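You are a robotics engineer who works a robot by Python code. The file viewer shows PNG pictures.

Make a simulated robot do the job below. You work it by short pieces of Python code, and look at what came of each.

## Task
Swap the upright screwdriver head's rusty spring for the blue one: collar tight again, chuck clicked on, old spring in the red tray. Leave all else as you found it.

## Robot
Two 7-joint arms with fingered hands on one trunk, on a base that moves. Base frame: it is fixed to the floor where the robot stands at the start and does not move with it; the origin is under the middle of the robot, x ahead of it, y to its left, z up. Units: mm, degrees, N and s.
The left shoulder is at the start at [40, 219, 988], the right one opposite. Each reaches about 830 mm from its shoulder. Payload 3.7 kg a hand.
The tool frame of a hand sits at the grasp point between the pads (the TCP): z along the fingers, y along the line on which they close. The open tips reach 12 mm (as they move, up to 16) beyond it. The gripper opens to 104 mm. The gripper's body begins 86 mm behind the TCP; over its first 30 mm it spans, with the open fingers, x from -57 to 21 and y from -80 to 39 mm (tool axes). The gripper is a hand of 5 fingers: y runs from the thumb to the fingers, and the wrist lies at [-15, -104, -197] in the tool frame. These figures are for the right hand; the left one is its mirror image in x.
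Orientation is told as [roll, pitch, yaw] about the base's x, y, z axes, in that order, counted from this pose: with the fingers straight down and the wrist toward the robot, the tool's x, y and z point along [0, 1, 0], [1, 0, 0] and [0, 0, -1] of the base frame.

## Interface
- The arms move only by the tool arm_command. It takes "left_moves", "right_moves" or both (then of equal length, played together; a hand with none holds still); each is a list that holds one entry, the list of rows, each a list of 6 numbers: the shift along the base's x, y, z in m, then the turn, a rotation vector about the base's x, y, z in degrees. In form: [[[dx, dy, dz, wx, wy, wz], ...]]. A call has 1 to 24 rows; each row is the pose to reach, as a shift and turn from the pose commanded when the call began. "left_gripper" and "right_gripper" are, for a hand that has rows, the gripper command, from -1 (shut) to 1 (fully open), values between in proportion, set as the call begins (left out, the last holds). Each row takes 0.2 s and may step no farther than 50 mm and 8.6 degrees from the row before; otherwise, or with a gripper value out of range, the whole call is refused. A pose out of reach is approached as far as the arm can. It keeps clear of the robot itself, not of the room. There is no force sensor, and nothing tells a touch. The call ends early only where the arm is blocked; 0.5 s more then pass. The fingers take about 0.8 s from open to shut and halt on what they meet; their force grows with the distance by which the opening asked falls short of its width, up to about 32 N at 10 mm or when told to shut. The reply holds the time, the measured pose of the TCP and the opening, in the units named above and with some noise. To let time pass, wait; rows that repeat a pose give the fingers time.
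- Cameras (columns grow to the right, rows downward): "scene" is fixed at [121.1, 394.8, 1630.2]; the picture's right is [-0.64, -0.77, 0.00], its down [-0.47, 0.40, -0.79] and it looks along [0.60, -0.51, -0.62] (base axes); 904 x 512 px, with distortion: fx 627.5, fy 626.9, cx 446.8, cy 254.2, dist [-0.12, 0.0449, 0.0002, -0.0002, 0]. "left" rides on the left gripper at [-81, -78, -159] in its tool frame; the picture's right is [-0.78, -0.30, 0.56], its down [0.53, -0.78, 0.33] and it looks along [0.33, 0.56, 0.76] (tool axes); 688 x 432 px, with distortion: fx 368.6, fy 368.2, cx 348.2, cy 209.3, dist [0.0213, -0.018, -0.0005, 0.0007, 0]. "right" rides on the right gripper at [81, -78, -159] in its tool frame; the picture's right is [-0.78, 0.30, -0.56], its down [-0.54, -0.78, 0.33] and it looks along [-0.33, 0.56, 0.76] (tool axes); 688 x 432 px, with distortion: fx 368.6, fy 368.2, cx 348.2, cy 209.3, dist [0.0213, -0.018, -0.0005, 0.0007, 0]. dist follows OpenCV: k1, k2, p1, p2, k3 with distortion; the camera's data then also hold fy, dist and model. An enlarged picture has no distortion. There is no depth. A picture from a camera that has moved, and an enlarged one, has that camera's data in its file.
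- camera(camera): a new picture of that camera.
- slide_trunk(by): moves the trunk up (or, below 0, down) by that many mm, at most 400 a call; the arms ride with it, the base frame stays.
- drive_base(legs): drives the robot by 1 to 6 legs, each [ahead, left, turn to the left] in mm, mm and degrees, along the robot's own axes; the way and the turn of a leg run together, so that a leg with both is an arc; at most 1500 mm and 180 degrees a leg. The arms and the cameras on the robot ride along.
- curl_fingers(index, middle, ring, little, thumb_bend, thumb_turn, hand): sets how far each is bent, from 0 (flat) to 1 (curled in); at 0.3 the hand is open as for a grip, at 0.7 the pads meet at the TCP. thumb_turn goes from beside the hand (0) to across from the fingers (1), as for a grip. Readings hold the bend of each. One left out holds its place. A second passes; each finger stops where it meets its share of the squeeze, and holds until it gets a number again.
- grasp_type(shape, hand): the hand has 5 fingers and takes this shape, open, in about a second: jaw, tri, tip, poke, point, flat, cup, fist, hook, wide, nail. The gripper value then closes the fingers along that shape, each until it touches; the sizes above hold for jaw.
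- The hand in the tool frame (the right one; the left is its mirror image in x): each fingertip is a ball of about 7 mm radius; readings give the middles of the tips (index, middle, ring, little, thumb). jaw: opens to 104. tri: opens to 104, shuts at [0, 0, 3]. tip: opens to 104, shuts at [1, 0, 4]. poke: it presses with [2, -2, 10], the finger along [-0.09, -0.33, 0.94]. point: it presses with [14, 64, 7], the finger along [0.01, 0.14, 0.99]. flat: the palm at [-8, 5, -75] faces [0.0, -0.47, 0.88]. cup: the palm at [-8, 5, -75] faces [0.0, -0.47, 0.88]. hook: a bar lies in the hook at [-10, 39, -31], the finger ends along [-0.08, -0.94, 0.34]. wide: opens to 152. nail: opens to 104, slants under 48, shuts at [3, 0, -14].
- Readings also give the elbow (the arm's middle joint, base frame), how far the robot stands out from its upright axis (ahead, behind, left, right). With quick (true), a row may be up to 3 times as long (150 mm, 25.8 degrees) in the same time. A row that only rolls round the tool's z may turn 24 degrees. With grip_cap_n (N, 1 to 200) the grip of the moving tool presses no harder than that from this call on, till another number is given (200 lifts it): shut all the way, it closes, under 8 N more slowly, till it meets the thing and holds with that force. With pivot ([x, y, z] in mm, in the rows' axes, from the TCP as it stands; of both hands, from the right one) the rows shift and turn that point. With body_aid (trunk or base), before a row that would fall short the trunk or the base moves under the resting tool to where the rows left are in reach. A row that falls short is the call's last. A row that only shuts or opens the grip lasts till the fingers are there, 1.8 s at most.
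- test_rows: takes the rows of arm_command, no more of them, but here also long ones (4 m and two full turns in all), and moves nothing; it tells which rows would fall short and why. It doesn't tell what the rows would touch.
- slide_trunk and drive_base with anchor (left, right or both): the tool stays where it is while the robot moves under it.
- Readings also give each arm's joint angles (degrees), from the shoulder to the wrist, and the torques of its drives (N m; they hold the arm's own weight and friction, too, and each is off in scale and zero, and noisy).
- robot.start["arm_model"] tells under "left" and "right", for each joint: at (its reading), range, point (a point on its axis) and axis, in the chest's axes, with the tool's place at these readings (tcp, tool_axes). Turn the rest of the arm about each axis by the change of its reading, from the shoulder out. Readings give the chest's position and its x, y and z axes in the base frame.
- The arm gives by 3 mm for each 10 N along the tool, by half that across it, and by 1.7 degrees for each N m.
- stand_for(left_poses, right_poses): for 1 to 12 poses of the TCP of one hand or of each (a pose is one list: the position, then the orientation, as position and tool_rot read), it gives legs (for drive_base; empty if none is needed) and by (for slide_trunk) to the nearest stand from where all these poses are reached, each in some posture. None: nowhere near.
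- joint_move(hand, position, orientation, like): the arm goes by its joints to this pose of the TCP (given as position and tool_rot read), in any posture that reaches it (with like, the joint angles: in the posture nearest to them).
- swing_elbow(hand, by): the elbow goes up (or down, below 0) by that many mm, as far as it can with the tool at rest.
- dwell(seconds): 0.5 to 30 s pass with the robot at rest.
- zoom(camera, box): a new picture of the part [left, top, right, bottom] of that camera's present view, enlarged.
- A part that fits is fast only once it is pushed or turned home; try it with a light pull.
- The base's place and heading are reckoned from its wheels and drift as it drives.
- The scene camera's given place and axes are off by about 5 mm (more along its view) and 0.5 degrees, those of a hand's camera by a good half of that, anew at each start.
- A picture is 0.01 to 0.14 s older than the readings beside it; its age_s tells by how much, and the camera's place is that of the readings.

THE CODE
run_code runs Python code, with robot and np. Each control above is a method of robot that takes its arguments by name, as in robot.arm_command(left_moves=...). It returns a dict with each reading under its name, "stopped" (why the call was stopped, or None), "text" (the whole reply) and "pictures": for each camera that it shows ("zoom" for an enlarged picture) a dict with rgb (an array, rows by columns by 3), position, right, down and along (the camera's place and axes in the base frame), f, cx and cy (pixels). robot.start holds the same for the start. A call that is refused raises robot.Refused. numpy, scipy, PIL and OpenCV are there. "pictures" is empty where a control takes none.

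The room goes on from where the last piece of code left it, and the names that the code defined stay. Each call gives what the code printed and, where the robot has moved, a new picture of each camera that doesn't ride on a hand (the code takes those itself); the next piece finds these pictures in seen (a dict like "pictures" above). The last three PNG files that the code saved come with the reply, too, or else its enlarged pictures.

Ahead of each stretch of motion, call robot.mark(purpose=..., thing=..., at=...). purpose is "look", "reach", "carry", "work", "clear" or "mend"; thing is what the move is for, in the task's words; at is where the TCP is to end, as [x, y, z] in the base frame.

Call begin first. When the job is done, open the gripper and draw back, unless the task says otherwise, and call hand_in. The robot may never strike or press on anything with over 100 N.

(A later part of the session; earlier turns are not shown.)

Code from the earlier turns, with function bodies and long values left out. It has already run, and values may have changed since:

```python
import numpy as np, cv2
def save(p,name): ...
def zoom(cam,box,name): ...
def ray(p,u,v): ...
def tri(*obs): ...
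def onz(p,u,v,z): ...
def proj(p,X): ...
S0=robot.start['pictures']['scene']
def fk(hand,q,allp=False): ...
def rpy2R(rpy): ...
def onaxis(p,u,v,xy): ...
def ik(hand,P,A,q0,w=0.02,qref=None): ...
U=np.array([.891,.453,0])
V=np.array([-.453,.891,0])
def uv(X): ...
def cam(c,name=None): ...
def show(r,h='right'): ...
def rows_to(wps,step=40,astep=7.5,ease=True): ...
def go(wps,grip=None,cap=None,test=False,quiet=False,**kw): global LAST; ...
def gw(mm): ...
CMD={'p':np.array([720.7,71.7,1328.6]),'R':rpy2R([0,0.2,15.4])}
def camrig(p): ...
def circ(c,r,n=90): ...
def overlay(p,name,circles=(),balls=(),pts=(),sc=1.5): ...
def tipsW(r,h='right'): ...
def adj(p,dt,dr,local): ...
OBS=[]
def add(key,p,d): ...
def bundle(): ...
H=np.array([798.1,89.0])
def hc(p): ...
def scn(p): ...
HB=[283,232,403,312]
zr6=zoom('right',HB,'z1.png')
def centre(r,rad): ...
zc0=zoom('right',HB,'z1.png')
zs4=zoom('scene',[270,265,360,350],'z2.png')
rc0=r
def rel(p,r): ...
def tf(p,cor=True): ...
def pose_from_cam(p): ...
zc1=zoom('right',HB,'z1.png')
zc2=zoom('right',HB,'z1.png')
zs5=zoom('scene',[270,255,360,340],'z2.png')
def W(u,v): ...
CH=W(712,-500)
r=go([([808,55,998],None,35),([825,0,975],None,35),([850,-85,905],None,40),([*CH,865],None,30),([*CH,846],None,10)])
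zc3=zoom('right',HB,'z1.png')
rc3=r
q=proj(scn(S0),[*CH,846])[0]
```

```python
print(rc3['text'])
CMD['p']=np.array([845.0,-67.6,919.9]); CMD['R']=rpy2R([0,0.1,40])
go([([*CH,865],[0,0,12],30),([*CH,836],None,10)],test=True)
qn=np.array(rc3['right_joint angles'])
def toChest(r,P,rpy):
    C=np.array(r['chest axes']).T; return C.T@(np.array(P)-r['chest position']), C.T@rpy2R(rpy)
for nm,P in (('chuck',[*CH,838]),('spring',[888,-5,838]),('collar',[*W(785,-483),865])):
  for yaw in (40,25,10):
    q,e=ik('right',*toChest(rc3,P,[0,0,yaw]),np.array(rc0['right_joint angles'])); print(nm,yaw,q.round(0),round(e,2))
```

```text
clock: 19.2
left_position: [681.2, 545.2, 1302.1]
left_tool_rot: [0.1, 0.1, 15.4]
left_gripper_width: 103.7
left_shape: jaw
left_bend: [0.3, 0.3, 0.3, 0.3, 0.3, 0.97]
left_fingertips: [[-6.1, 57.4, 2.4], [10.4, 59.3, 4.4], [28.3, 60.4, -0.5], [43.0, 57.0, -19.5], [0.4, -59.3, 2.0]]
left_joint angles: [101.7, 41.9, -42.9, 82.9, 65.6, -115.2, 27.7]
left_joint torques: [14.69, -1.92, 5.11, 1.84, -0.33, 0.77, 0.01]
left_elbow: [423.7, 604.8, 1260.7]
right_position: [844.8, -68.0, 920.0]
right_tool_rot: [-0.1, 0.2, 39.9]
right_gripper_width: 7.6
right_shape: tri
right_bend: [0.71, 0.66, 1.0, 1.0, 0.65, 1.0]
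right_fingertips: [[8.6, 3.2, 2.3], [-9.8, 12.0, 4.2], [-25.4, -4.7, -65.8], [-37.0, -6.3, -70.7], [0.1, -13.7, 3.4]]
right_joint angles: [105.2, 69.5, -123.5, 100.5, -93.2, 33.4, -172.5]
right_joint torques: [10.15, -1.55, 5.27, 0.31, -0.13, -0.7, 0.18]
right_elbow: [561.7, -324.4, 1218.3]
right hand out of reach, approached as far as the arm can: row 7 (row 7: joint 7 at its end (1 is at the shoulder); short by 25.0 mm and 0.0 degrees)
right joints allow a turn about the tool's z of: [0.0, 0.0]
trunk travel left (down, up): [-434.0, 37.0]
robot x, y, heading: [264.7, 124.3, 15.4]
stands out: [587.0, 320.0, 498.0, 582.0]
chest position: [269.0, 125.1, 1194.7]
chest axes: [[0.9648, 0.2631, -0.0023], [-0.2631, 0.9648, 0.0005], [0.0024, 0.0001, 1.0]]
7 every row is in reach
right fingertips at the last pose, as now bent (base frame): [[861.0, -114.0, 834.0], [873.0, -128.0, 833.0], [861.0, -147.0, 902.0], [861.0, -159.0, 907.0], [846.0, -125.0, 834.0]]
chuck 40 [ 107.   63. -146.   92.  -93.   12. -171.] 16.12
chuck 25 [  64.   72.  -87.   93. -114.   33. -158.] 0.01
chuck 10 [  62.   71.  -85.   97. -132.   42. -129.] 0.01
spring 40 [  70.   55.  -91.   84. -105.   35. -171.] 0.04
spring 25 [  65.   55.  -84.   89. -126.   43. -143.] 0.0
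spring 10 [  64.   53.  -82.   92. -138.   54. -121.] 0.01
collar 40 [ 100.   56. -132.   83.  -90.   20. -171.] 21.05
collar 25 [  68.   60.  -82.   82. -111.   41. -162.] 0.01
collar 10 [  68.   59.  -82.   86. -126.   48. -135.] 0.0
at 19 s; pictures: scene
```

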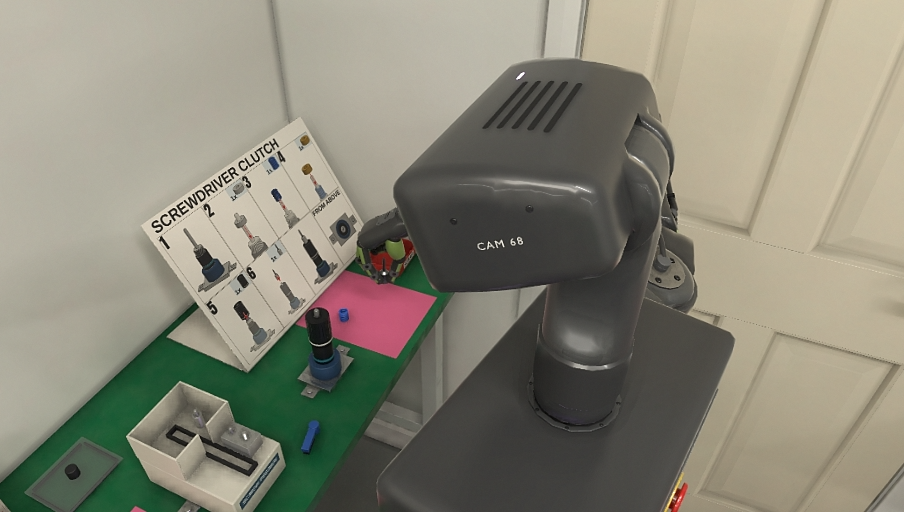

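```python
CMD['p']=np.array([844.6,-67.6,919.9])
r=go([([852,-95,893],[0,0,25],30),([*CH,862],[0,0,15],30),([*CH,845],None,9)])
zc3=zoom('right',HB,'z1.png'); print(pose_from_cam(zc3)); rc3=r
q=proj(scn(S0),[*CH,846])[0]; print(q)
zs6=zoom('scene',[int(q[0])-45,int(q[1])-45,int(q[0])+45,int(q[1])+40],'z2.png')
R4=cam('right','r.png')
```

```text
t 21.1 stop None pos [860.5, -121.4, 845.3] rot [0.2, -0.2, 14.9] w 7.6
  tips [[8.6, 3.2, 2.3], [-9.8, 12.0, 4.2], [-25.4, -4.7, -65.8], [-37.0, -6.3, -70.7], [0.1, -13.7, 3.4]] bend [0.71, 0.66, 1.0, 1.0, 0.65, 1.0]
  q [92.8, 69.4, -122.7, 96.9, -127.1, 30.7, -126.4] elb [559.8, -323.6, 1191.5] v -542 chest [269.0, 125.1, 1195.9]
  tau [10.22, 0.87, 4.7, 0.92, -0.43, -0.5, 0.21]
(array([ 861.4, -122.2,  845.5]), array([ 0.07, -0.19, 14.96]))
[403.44681213 291.08872018]
at 21 s; pictures: scene, z1.png, z2.png, r.png
```

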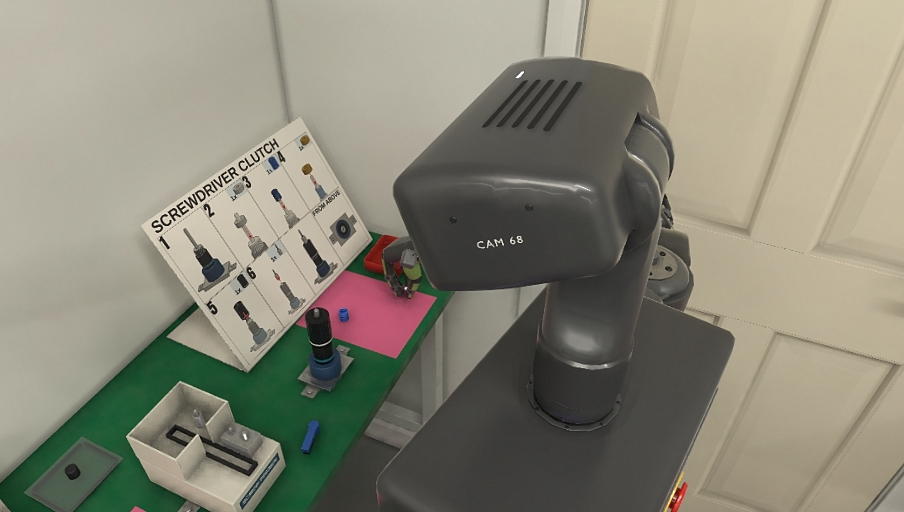

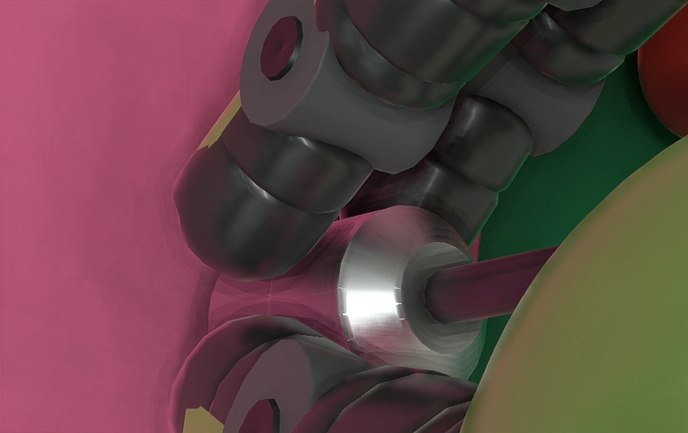

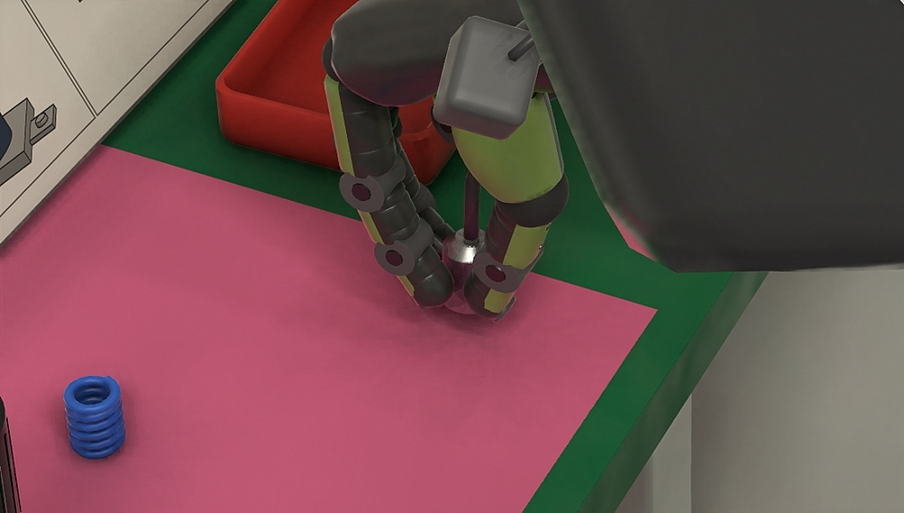

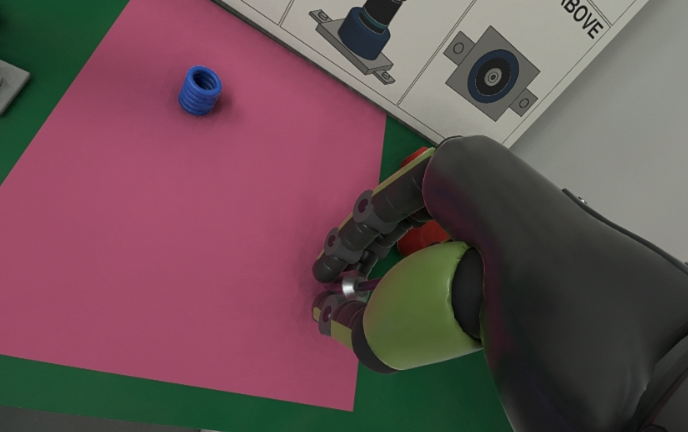

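```python
za=zoom('right',[160,55,260,125],'z1.png'); zb=zoom('right',[300,365,400,430],'z2.png'); zc=zoom('right',[340,80,440,145],'z3.png')
```

```text
at 21 s; pictures: z1.png, z2.png, z3.png
```

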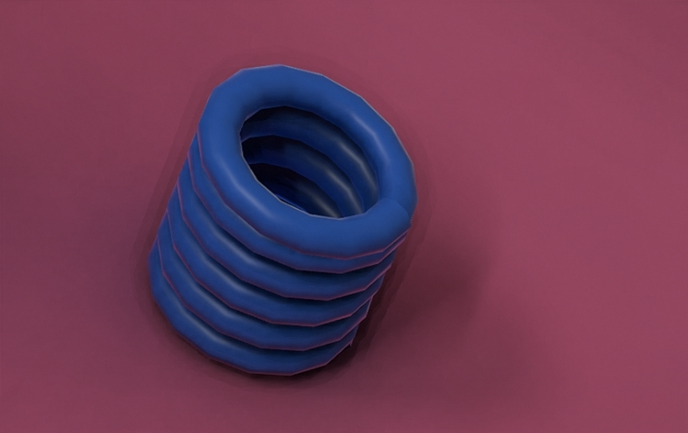

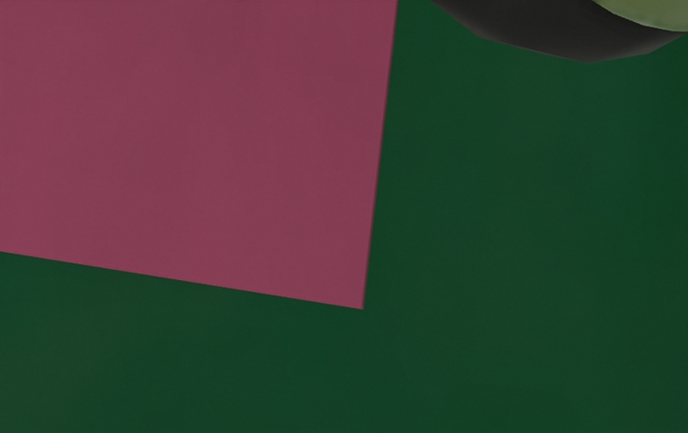

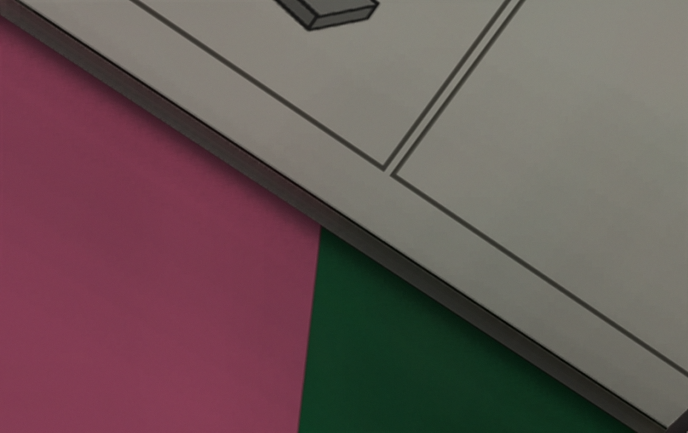

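```python
add('R4',za,dict(spr=(308,155))); add('R4',zb,dict(matFR=(363,308))); add('R4',zc,dict(card2=(389,172)))
add('S',zs6,dict(matFR=(657,310),card2=(95,116)))
add('R3',zr6,dict(tip=(853/1.5,261/1.5))); 
SC,HM,VW,PT,E=bundle()
print(SC.round(2),HM.round(2));print(VW.round(2));print(np.abs(E).max(),E.std())
for n,X in PT.items(): print(n,X.round(1))
print('chuck in tool',onz(tf(zc3),438,297,-11.3))
for zz in (854,856,858): print(onz(scn(zs6),471,237,zz), onz(hc(zc3),438,297,zz))
```

```text
[-1.85  1.91  4.5  -0.55  0.01  0.02] [ 1.45 -1.17  3.51 -0.04  0.04 -0.03]
[[-0.04  0.05  0.01 -0.05 -0.07 -0.02]
 [-0.66  0.01  0.03  0.03  0.    0.02]
 [ 0.99 -0.13 -0.03  0.01  0.06 -0.01]
 [ 0.04  0.02  0.06 -0.    0.01  0.  ]]
1.4716451777862332 0.4134469327236818
bolt1 [821.   42.4 828.5]
bolt2 [774.7 135.6 828.5]
card [885.6 189.5 834.3]
card2 [1013.4  -84.8  833.9]
chucktop [797.   89.4 980.2]
collartop [797.9  89.  954.3]
f0 [ 814.   116.1 1008.1]
f1 [ 825.3  102.8 1008.8]
mat [934.1  72.5 823.2]
matFR [ 824.7 -176.4  824.2]
pl1 [787.1  39.6 831.1]
pl2 [751.6 110.4 831.1]
pl3 [808.1 138.3 831. ]
spr [887.1  -4.6 845.5]
tab1 [815.   28.6 826.1]
tab2 [759.9 138.9 826.1]
tab3 [780.6 149.3 826.1]
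tip [ 797.9   89.1 1009.1]
chuck in tool [ -6.4  -2.9 -11.3]
[ 863.2 -131.6  854. ] [ 862.  -130.3  854. ]
[ 861.3 -130.3  856. ] [ 860.7 -129.4  856. ]
[ 859.4 -128.9  858. ] [ 859.4 -128.6  858. ]
at 21 s; pictures: none, as the robot has not moved
```

```python
r=go([([*CH,837],None,3)],quiet=True); print(r['right_position'])
zc4=zoom('right',HB,'z1.png')
robot.mark(purpose='clear',thing='chuck',at=[*CH,900])
r=go([([*CH,837],None)],grip=gw(36))
zc5=zoom('right',HB,'z2.png'); print(pose_from_cam(zc5)); rc5=r
zs7=zoom('scene',[358,246,448,331],'z3.png')
```

```text
[861.3, -122.3, 836.6]
t 23.7 stop None pos [860.9, -122.7, 836.4] rot [0.1, -0.2, 14.9] w 36.8
  tips [[9.5, 24.2, 3.5], [-8.9, 24.9, 3.9], [-25.7, -5.7, -57.3], [-35.4, -7.9, -62.0], [-0.1, -26.3, 3.4]] bend [0.57, 0.56, 0.96, 0.97, 0.56, 1.0]
  q [91.3, 68.9, -122.5, 96.2, -128.6, 29.8, -125.0] elb [564.4, -321.6, 1190.9] v -542 chest [268.8, 125.2, 1195.9]
  tau [10.49, 0.68, 4.57, 0.53, -0.38, -0.36, 0.16]
(array([ 860.9, -121.4,  836.6]), array([ 0.06, -0.19, 15.02]))
at 24 s; pictures: scene, z1.png, z2.png, z3.png
```

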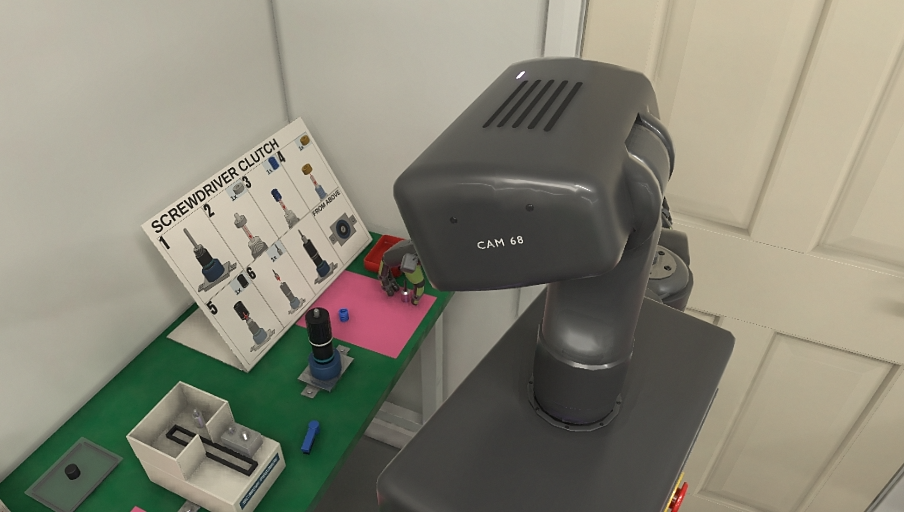

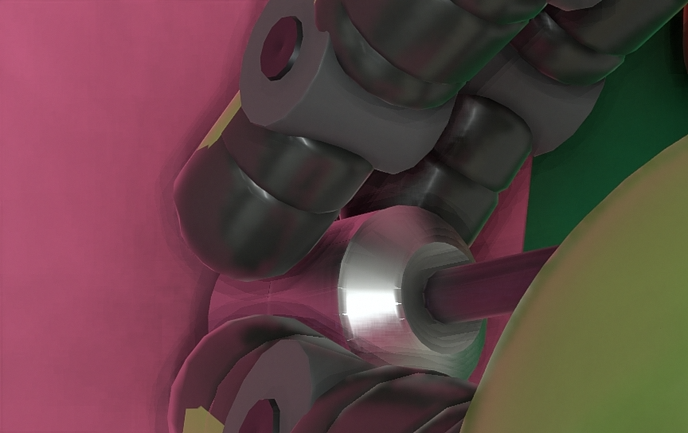

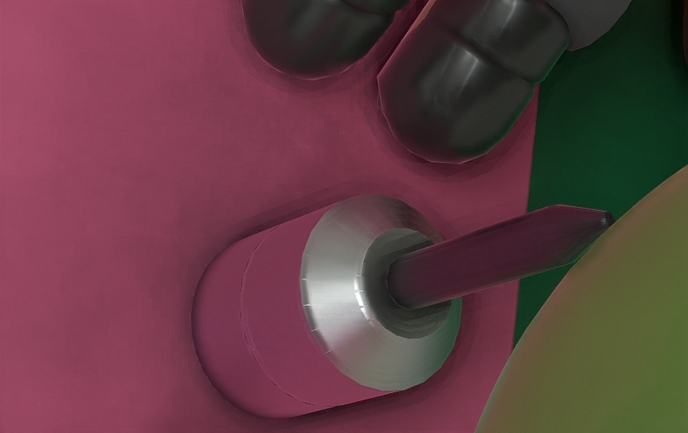

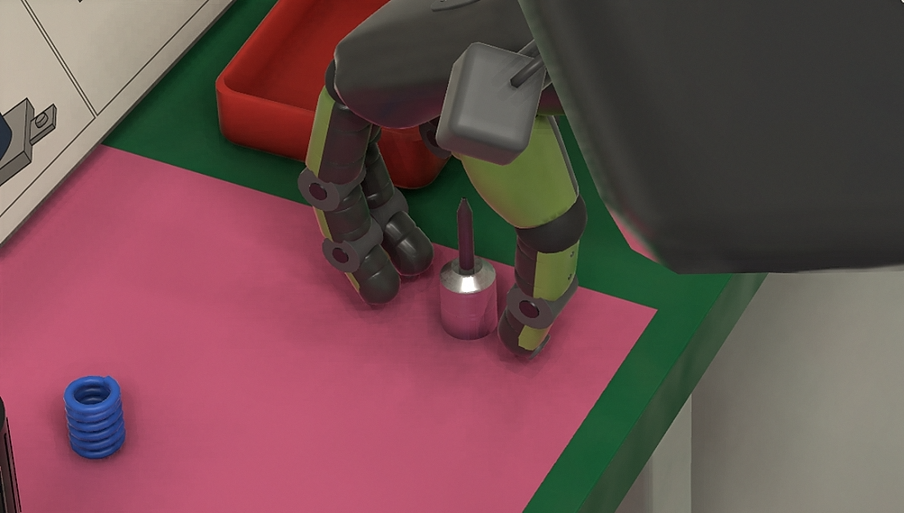

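```python
print('tool',onz(tf(zc5),408,283,836.6-848.7),onz(tf(zc5),610,218,836.6-877.7))
print('world',onz(hc(zc5),408,283,848.7),onz(hc(zc5),610,218,877.7),onz(scn(zs7),464,199,877.7),tri((hc(zc5),610,218),(scn(zs7),464,199)))
CHK=onz(hc(zc5),408,283,848.7)[:2]
H=np.array([797.9,89.0])
for yw in (-95,-110,-125):
    wp=[([*CH,893],[0,0,8],30),([845,-60,960],[0,0,-25]),([812,45,998],[0,0,-60]),([*H,985],[0,0,-80]),([*H,942],[0,0,yw],20)]
    go(wp,test=True,astep=8.3)
```

```text
tool [ -2.5  -3.7 -12.1] [ -1.6  -4.2 -41.1]
world [ 857.9 -124.8  848.7] [ 857.1 -124.1  877.7] [ 856.5 -124.8  877.7] (array([ 856.3, -124.1,  878.3]), [0.5, 0.5])
17 every row is in reach
right fingertips at the last pose, as now bent (base frame): [[804.0, 65.0, 940.0], [786.0, 66.0, 939.0], [773.0, 98.0, 1000.0], [762.0, 101.0, 1005.0], [800.0, 117.0, 940.0]]
18 every row is in reach
right fingertips at the last pose, as now bent (base frame): [[797.0, 64.0, 940.0], [780.0, 70.0, 939.0], [776.0, 104.0, 1000.0], [766.0, 110.0, 1005.0], [806.0, 115.0, 940.0]]
20 every row is in reach
right fingertips at the last pose, as now bent (base frame): [[791.0, 65.0, 940.0], [775.0, 75.0, 939.0], [780.0, 109.0, 1000.0], [772.0, 117.0, 1005.0], [813.0, 112.0, 940.0]]
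at 24 s; pictures: scene
```

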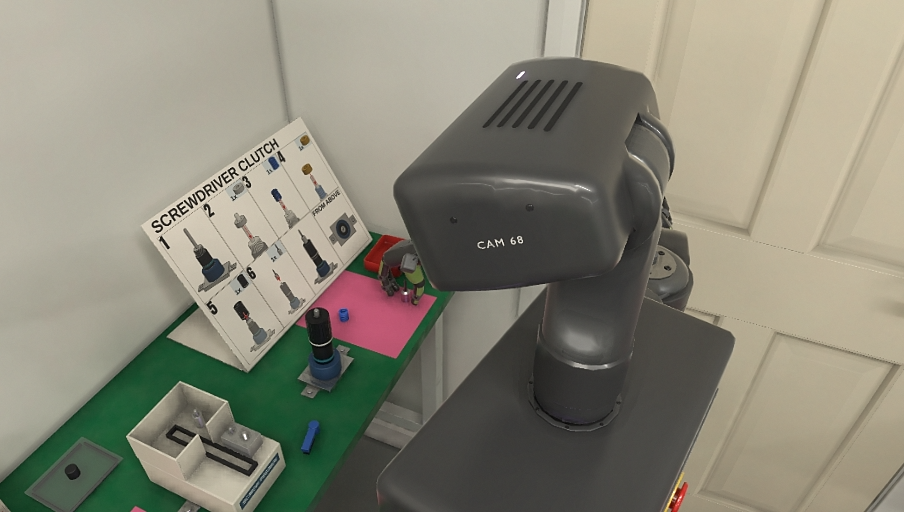

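```python
CMD['p']=CMD['p']+np.array([0,0.9,0])
robot.mark(purpose='reach',thing='collar',at=[*H,942])
wp=[([*CH,893],[0,0,8],30),([845,-60,960],[0,0,-25]),([812,45,998],[0,0,-62]),([*H,987],[0,0,-86]),([*H,942],[0,0,-110],16)]
r=go(wp,astep=8.3,grip=gw(54))
HB2=[253,210,433,335]
zk0=zoom('right',HB2,'z1.png'); print(pose_from_cam(zk0)); rk0=r
SB=[280,280,360,370]
zs8=zoom('scene',SB,'z2.png')
T=tipsW(r)
C=[((*H,954.3),19.5),((*H,965),3.5),((*H,900),19.5)]
overlay(hc(zk0),'z1.png',C,[(T[i],7) for i in (0,1,4)])
print([l for l in r['text'].split('\n') if 'allow' in l or 'reach' in l])
```

```text
t 28.3 stop None pos [799.0, 89.8, 942.6] rot [-0.1, -0.2, -110.0] w 52.4
  tips [[9.8, 34.3, 3.9], [-8.5, 33.5, 4.4], [-24.9, -7.0, -56.0], [-35.4, -7.9, -62.0], [0.3, -34.9, 3.0]] bend [0.49, 0.49, 0.95, 0.96, 0.5, 1.0]
  q [98.9, 13.3, -118.4, 67.2, -74.9, 106.6, -6.4] elb [677.8, -47.6, 1235.3] v -349 chest [270.1, 126.3, 1196.8]
  tau [16.25, 0.39, 2.42, -0.95, -0.2, 0.75, 0.08]
(array([799.1,  90.1, 943. ]), array([-8.0000e-02, -2.2000e-01, -1.1004e+02]))
["right joints allow a turn about the tool's z of: [180.0, -160.0]"]
at 28 s; pictures: scene, z2.png, z1.png
```

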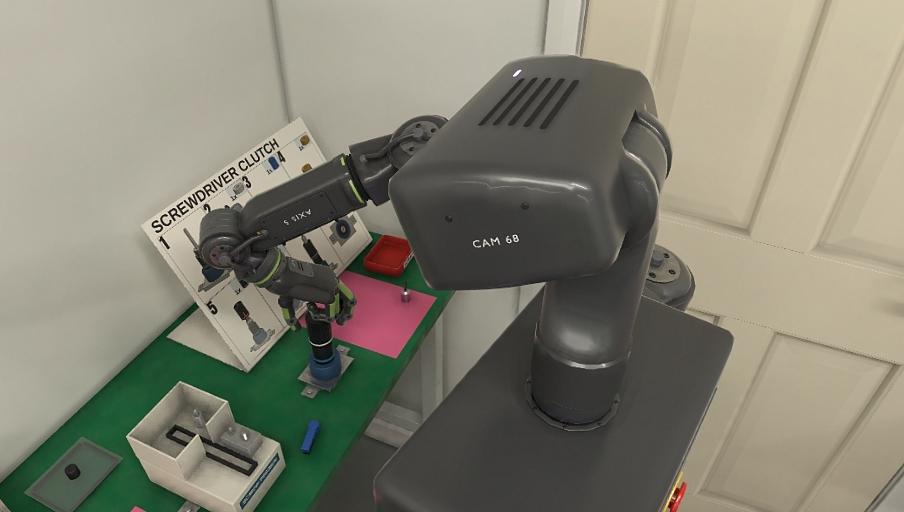

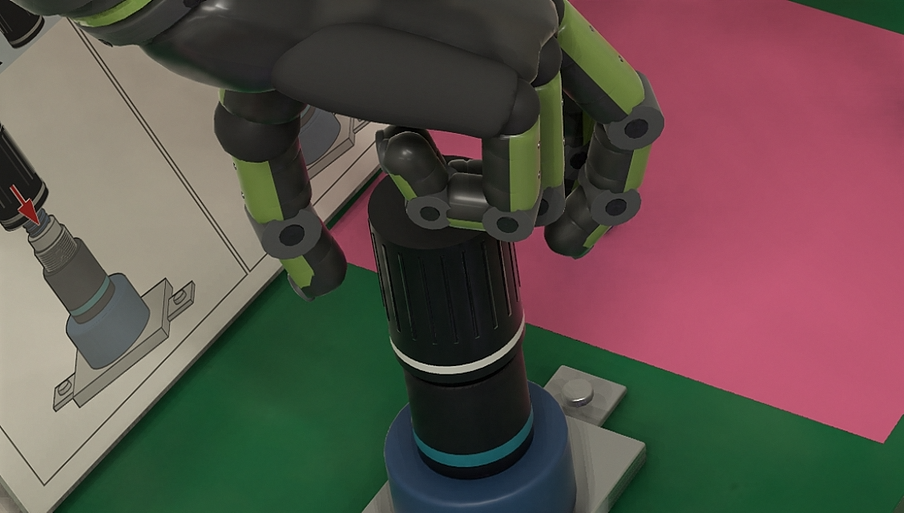

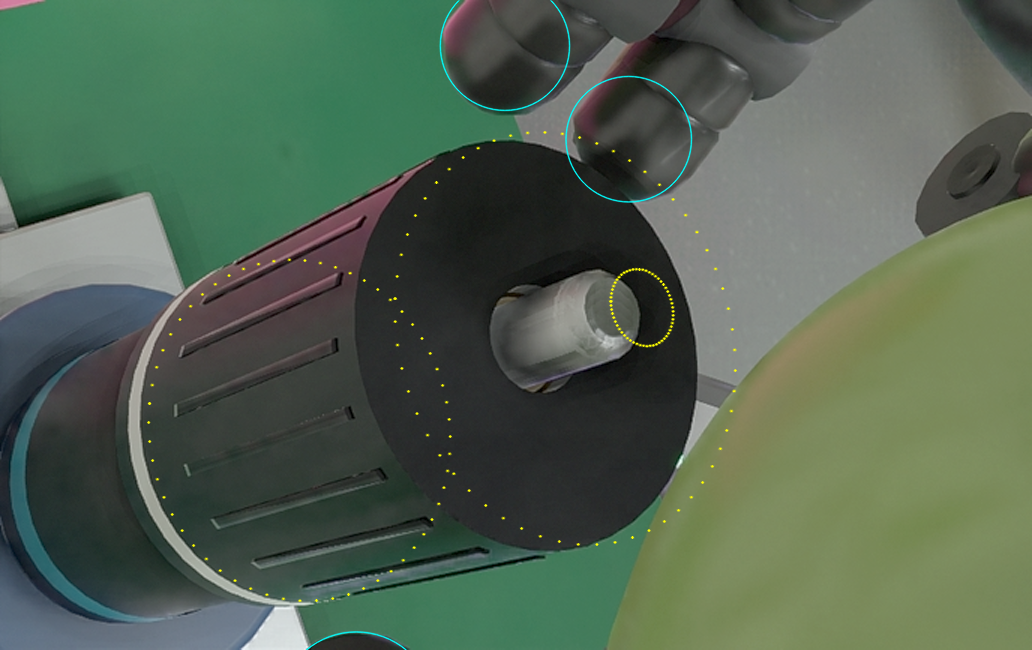

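```python
R5=cam('right','r.png')
zk1=zoom('right',[140,220,340,400],'z1.png')
```

```text
at 28 s; pictures: r.png, z1.png
```

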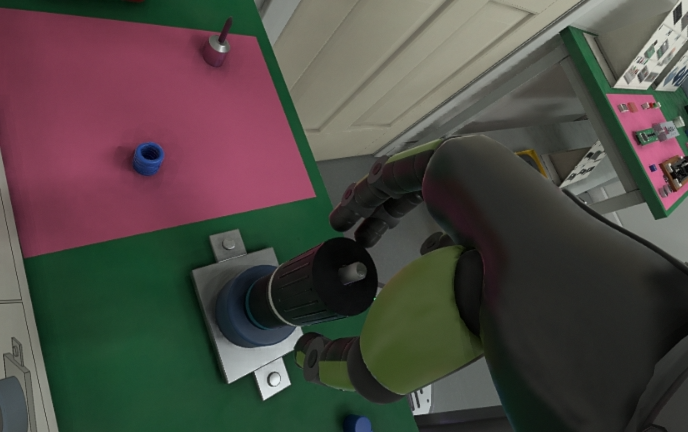

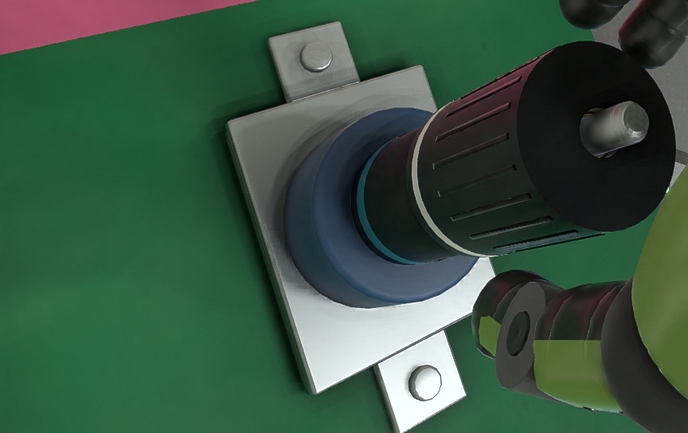

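```python
zk2=zoom('right',[110,125,200,190],'z2.png'); zk3=zoom('right',[190,5,290,75],'z3.png')
add('R5',zk1,dict(bolt1=(317,56),bolt2=(427,383),pl1=(421,66),pl3=(315,392),tab1=(339,22),tab2=(465,395)))
add('R5',zk0,dict(collartop=(527/1.5,346/1.5),spin=(611/1.5,313/1.5)))
add('R6',zc2,dict(spin=(166,311))); add('S',zs5,dict(spin=(461,331)))
add('R5',R5,dict(spr=(151,152),matFR=(255.5,35)))
SC,HM,VW,PT,E=bundle()
print(SC.round(2),HM.round(2));print(VW.round(2));print(np.abs(E).max(),E.std())
for n,X in PT.items(): print(n,X.round(1))
for o,e in zip(OBS,E):
    if np.abs(e).max()>1.2: print(o[0],o[2],e.round(1))
print('tool',onz(tf(zk0),527/1.5,346/1.5,943-PT['collartop'][2]))
```

```text
[-3.29  2.26  4.34 -0.51 -0.04  0.06] [ 1.88 -1.2   6.91 -0.01  0.04 -0.09]
[[-0.16 -0.09 -0.09 -0.02 -0.13  0.01]
 [-0.91  0.1  -0.02  0.01  0.    0.02]
 [ 0.82  0.04 -0.05 -0.01  0.06 -0.01]
 [-0.09 -0.07  0.02  0.01 -0.01  0.01]
 [ 0.07 -0.07  0.23  0.01  0.01 -0.05]
 [ 0.27  0.04  0.02 -0.01  0.04 -0.01]]
1.525317976246426 0.44001426830798357
bolt1 [823.7  42.4 825.5]
bolt2 [777.  135.8 825.5]
card [888.4 189.9 831.2]
card2 [1016.6  -85.2  831. ]
chucktop [799.4  89.4 977.6]
collartop [800.4  89.2 951.3]
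f0 [ 814.2  116.2 1008.1]
f1 [ 825.4  103.  1008.8]
mat [936.6  72.8 820.7]
matFR [ 827.5 -177.6  820.9]
pl1 [789.8  39.5 827.6]
pl2 [754.1 110.4 827.6]
pl3 [810.8 138.5 827.5]
spin [799.9  88.9 963.7]
spr [889.9  -4.8 842.5]
tab1 [817.7  28.5 822.7]
tab2 [762.5 139.1 822.6]
tab3 [783.1 149.5 822.6]
tip [ 800.3   89.2 1006.5]
R1 tip [-0.4 -1.5]
R2 collartop [-1.  -1.5]
tool [ 1.6  0.1 -8.3]
at 28 s; pictures: z2.png, z3.png
```

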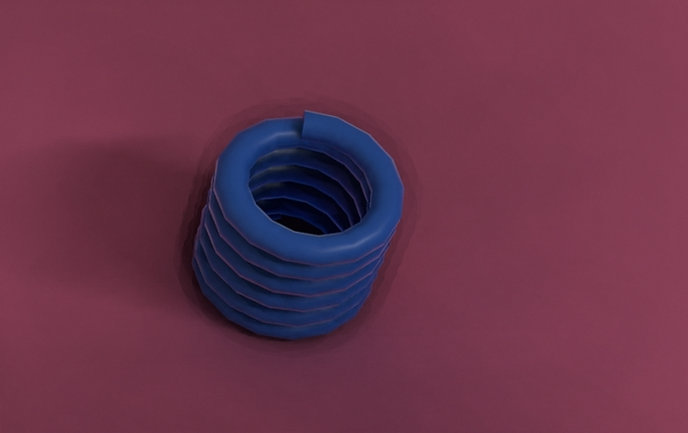

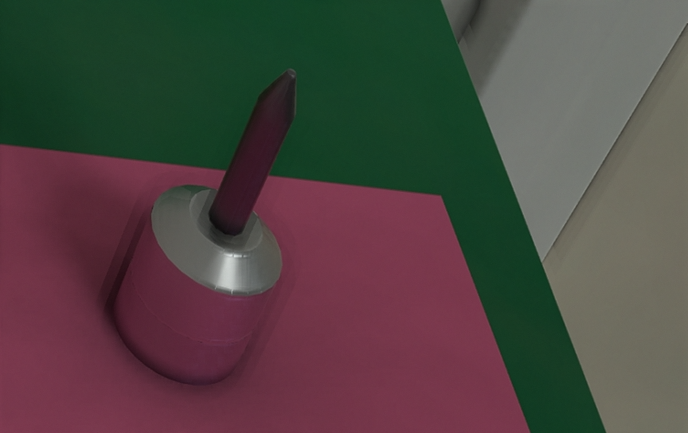

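```python
H=np.array([800.2,89.1])
CMD['p']=CMD['p']+np.array([0.8,0.5,0.5])
r=go([([*H,939],None)],grip=gw(44),cap=200,quiet=True)
r=go([([*H,939],None)],grip=-1)
print(centre(r,19.5))
zk4=zoom('right',HB2,'z1.png'); print(pose_from_cam(zk4))
print('tool',onz(tf(zk4),351,231,939-951.3))
RB=[300,318,344,366]
ring0=zoom('scene',RB,'z2.png')
```

```text
t 30.5 stop None pos [799.3, 88.4, 940.1] rot [-0.1, -0.3, -110.1] w 25.5
  tips [[9.7, 19.8, 4.0], [-9.0, 21.3, 3.8], [-24.4, -7.0, -61.9], [-36.7, -7.5, -66.9], [0.7, -22.4, 3.5]] bend [0.6, 0.6, 0.99, 1.0, 0.57, 1.0]
  q [98.5, 13.2, -118.6, 66.8, -75.1, 106.4, -6.6] elb [675.7, -46.7, 1236.4] v -348 chest [270.0, 125.8, 1196.8]
  tau [17.28, 0.41, 3.87, -1.53, -0.09, 0.39, 0.07]
(array([-1.29,  0.08,  3.77]), np.float64(22.57), array([798. ,  88.7, 936.3]))
(array([799.2,  88.8, 939.9]), array([  -0.12,   -0.28, -110.05]))
tool [  3.7  -2.  -12.3]
at 30 s; pictures: scene, z1.png, z2.png
```

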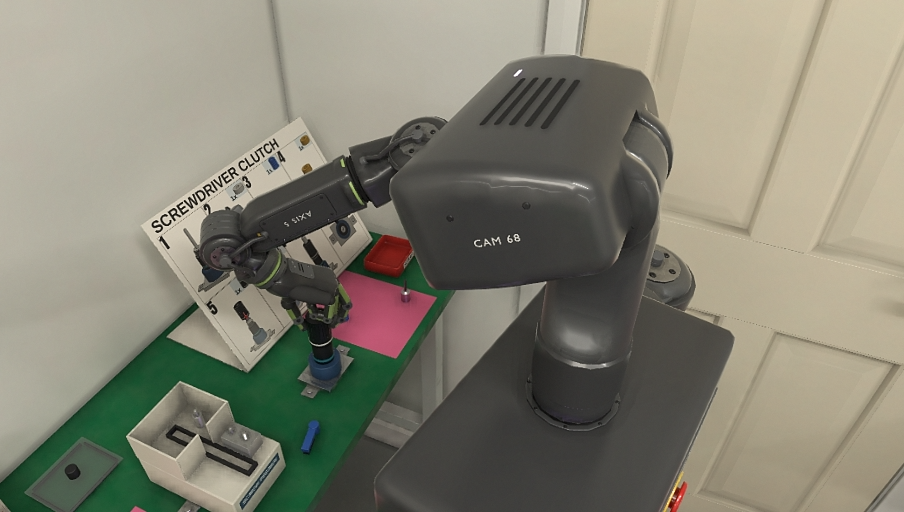

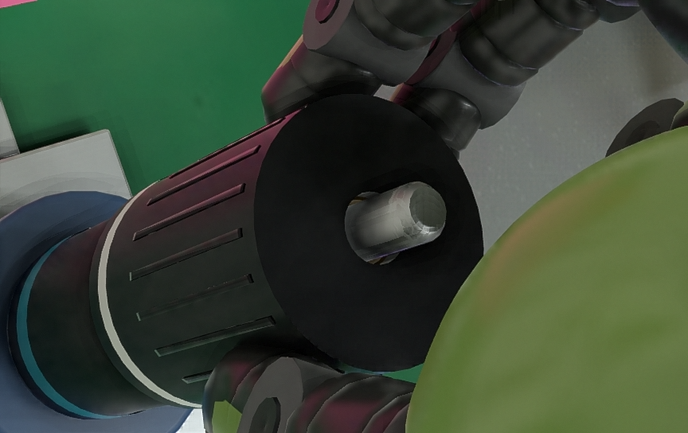

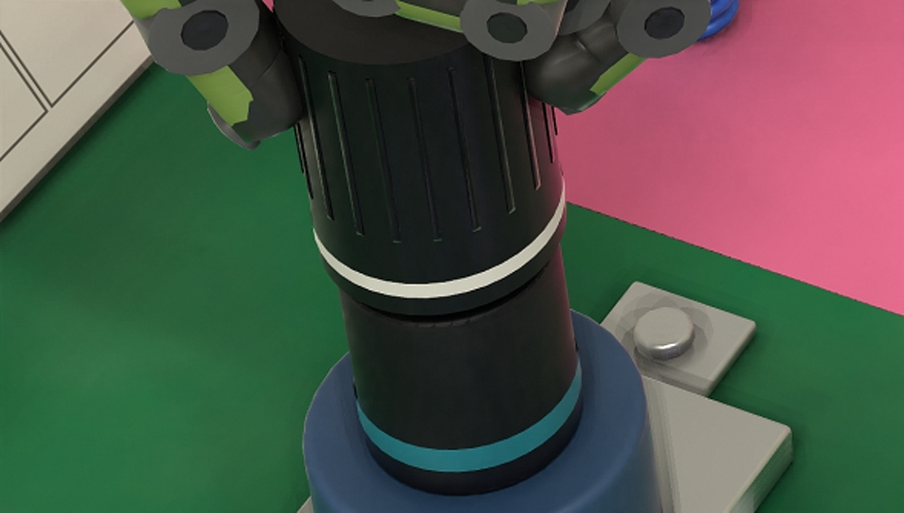

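```python
def ringpos(p):
    im=p['rgb'].astype(float); w=im.min(2); teal=np.clip(im[...,2]-im[...,0],0,None)*(im[...,1]>im[...,2]*0.85)
    out=[]
    a=w[130:335,400:440].mean(1); a=np.clip(a-0.5*(a.max()+np.median(a)),0,None); out.append(130+(a*np.arange(len(a))).sum()/a.sum())
    b=teal[425:490,430:470].mean(1); b=np.clip(b-0.5*b.max(),0,None); out.append(425+(b*np.arange(len(b))).sum()/b.sum())
    return np.array(out)
RP0=ringpos(ring0); print(RP0)
def rise(p):
    rp=ringpos(p); f=lambda v:onaxis(scn(p),420,v,H+19.5*np.array([-0.914,0.405]))[0][2]
    k=(f(250)-f(300))/50
    return round((RP0[0]-rp[0])*k,2),rp.round(1)
robot.mark(purpose='work',thing='collar',at=[*H,939])
r=go([([*H,939],[0,0,-94],40,8),([*H,939],[0,0,40],40,15)])
ring1=zoom('scene',RB,'z2.png'); print(rise(ring1))
zk5=zoom('right',HB2,'z1.png'); print(pose_from_cam(zk5))
```

```text
[290.12883644 459.76387755]
t 33.2 stop None pos [799.3, 89.3, 940.0] rot [-0.1, -0.2, 40.3] w 23.5
  tips [[8.4, 20.4, 4.4], [-8.8, 21.8, 3.4], [-24.9, -3.5, -65.4], [-36.7, -6.0, -71.8], [-1.8, -23.0, 1.9]] bend [0.6, 0.59, 1.0, 1.0, 0.58, 1.0]
  q [107.7, 49.7, -124.1, 111.5, -118.1, 38.8, -127.4] elb [627.4, -241.5, 1249.6] v -499 chest [269.7, 126.0, 1195.3]
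  tau [11.65, -0.49, 4.26, 0.8, -0.07, -0.28, 0.06]
(np.float64(0.59), array([287.3, 459.8]))
(array([800.5,  89.6, 940.7]), array([-0.17, -0.33, 40.29]))
at 33 s; pictures: scene, z2.png, z1.png
```

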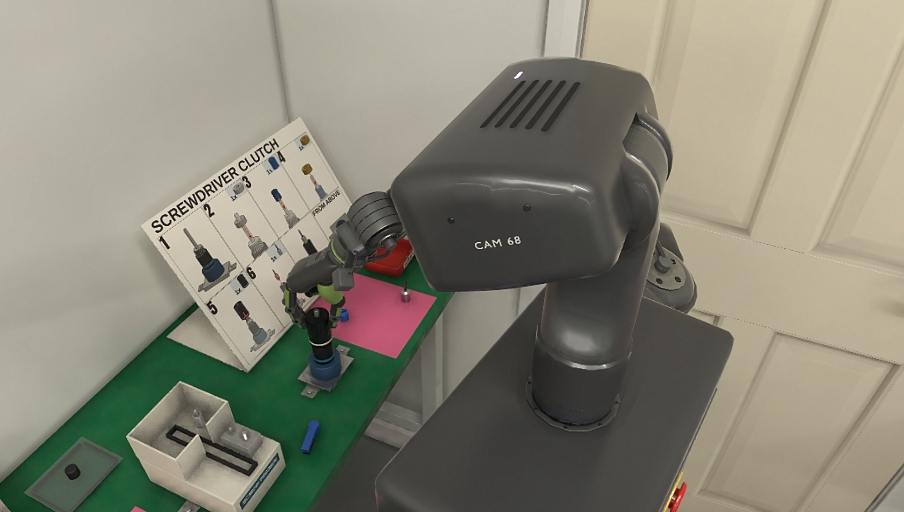

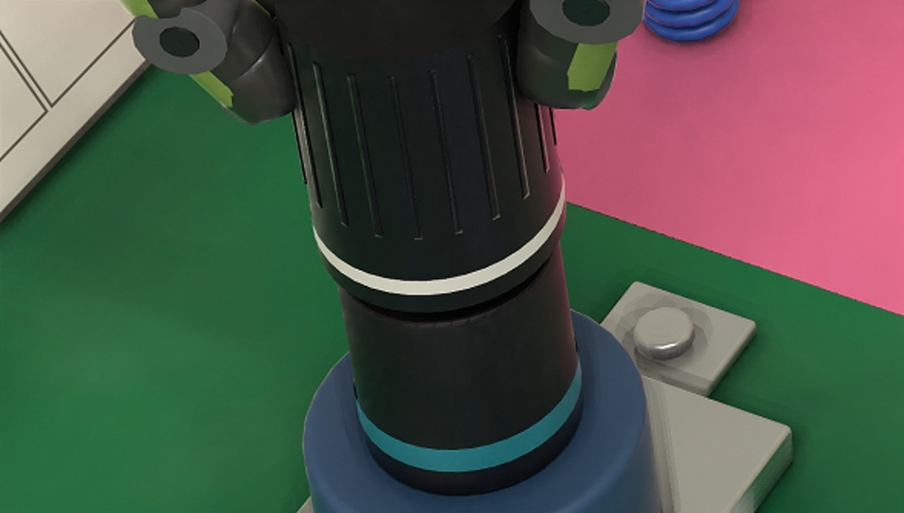

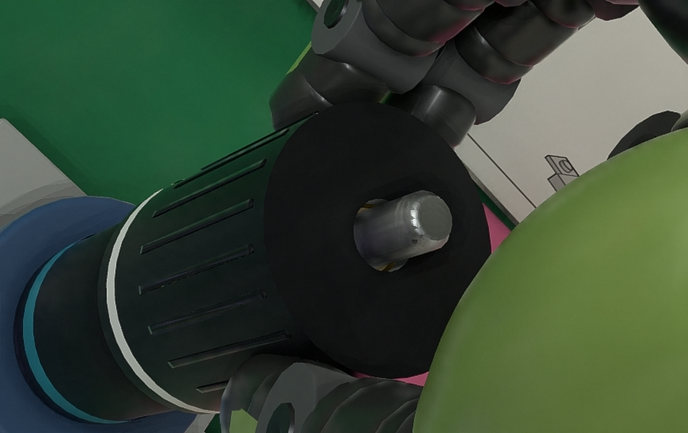

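```python
def chk(r):
    t=r['text']
    if r['stopped'] or 'out of reach' in t: 
        print(t); raise RuntimeError('short')
    return r
def unstroke(z,y0=-112,y1=53,cur=40):
    chk(go([([*H,z],[0,0,cur-3],40,8),([*H,z],[0,0,y0],40,21)],grip=gw(53),quiet=True))
    chk(go([([*H,z],None)],grip=-1,cap=18,quiet=True))
    r=chk(go([([*H,z+2.5],[0,0,y0+8],40,8.1),([*H,z+2.5],[0,0,y1],40,16)],quiet=True))
    p=zoom('scene',RB,'z2.png'); rs=rise(p)
    print(r['clock'],r['right_position'],r['right_gripper_width'],r['right_joint angles'],rs)
    return rs[0]
h=0.59; cur=40
for i in range(2):
    h2=unstroke(939+h,cur=cur); cur=53
    d=h2-h; h=h2
    if d>1.0 or d<0.45: break
zk5=zoom('right',HB2,'z1.png')
```

```text
39.7 [799.8, 88.2, 941.2] 26.9 [108.2, 50.6, -125.2, 107.9, -103.2, 31.7, -153.0] (np.float64(1.17), array([284.5, 459.8]))
46.4 [801.7, 86.5, 941.5] 27.7 [111.0, 49.4, -128.4, 107.8, -101.2, 30.1, -152.9] (np.float64(1.55), array([282.7, 459.8]))
at 46 s; pictures: scene, z2.png, z1.png
```

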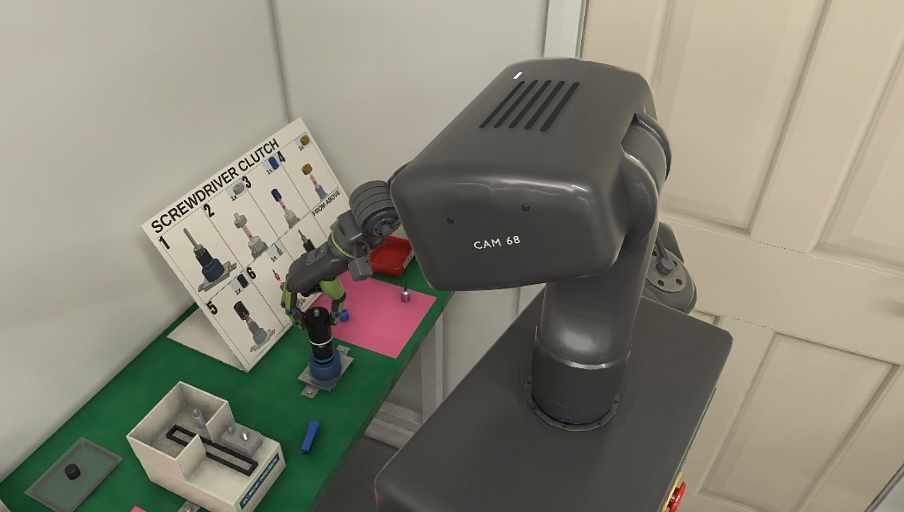

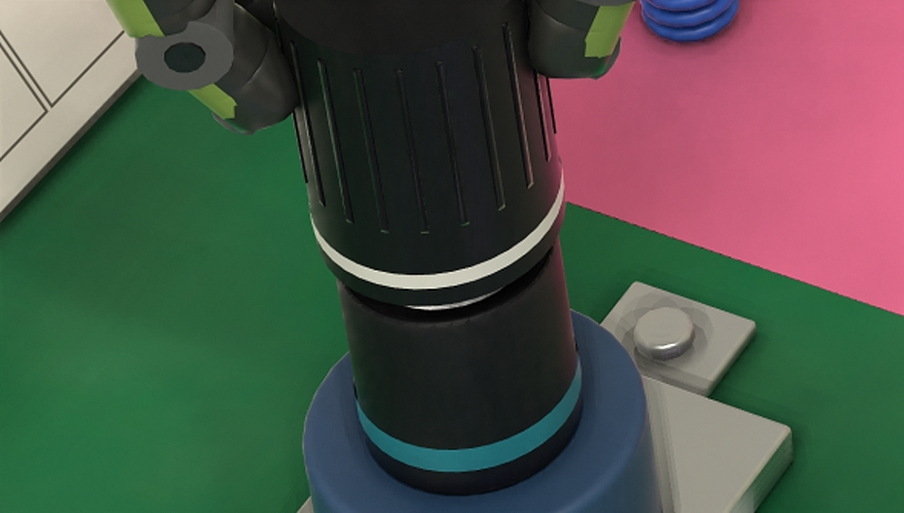

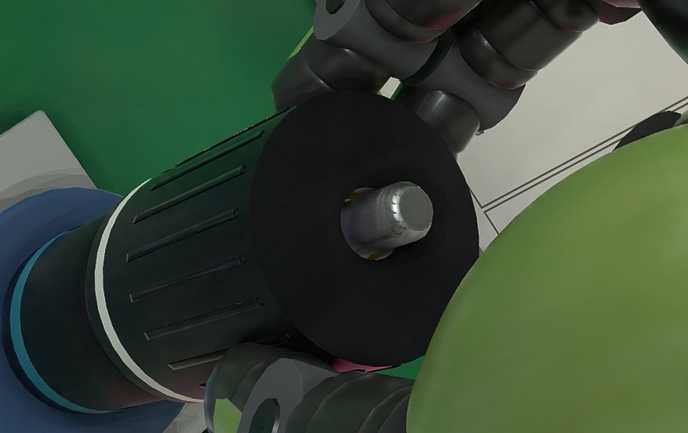

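```python
z=CMD['p'][2]
r=go([([*H,z+4],None,2)])
p=zoom('scene',RB,'z2.png'); print(rise(p))
zk6=zoom('right',HB2,'z1.png'); print(pose_from_cam(zk5),pose_from_cam(zk6))
```

```text
t 47.2 stop None pos [802.5, 86.7, 941.8] rot [-0.1, 0.2, 53.0] w 27.5
  tips [[8.8, 22.4, 5.1], [-8.4, 21.3, 4.1], [-25.2, -5.8, -64.9], [-37.1, -5.1, -69.9], [-0.2, -22.5, 3.0]] bend [0.58, 0.6, 1.0, 1.0, 0.58, 1.0]
  q [111.2, 49.5, -128.4, 107.8, -100.6, 30.5, -153.2] elb [621.5, -244.2, 1263.4] v -499 chest [271.5, 127.0, 1194.6]
  tau [17.37, -0.56, 8.75, 0.34, -0.07, -1.48, 0.29]
(np.float64(1.52), array([282.8, 459.8]))
(array([801.9,  88.2, 941.6]), array([-0.36, -0.14, 53.08])) (array([801.3,  87.7, 941.9]), array([-0.18,  0.11, 53.05]))
at 47 s; pictures: scene, z2.png, z1.png
```

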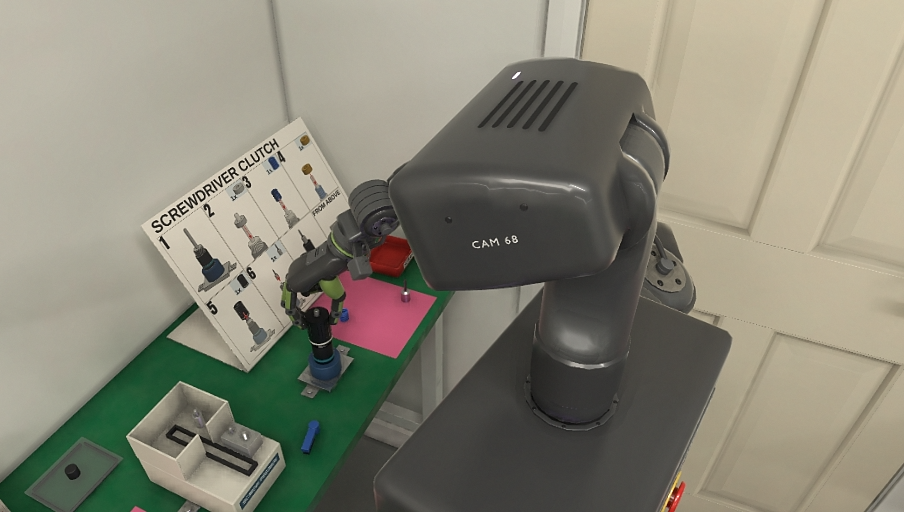

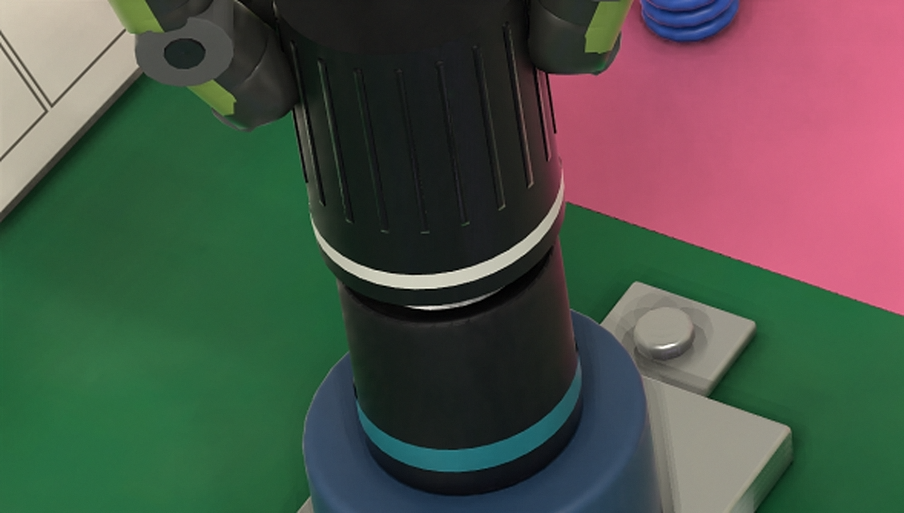

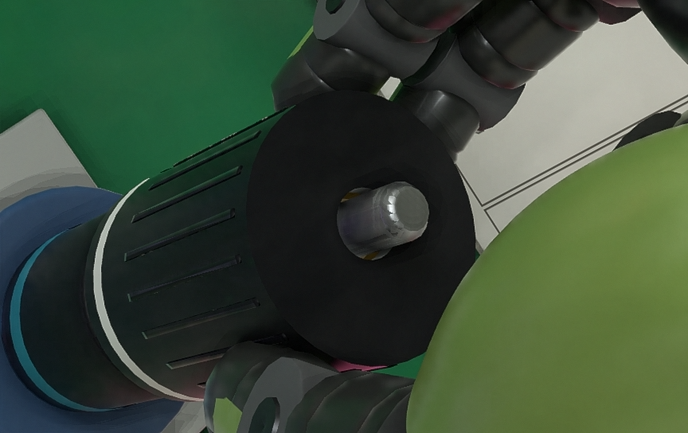

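```python
h=1.55
go([([*H,939+h+1],None,8)],quiet=True)
for i in range(3):
    h2=unstroke(939+h,cur=53)
    d=h2-h; h=h2
    if d>1.2 or d<0.25: break
zk5=zoom('right',HB2,'z1.png')
```

```text
55.0 [799.1, 88.1, 942.0] 27.8 [108.5, 50.5, -125.2, 107.9, -102.3, 31.9, -153.4] (np.float64(1.43), array([283.3, 459.8]))
at 55 s; pictures: scene, z2.png, z1.png
```

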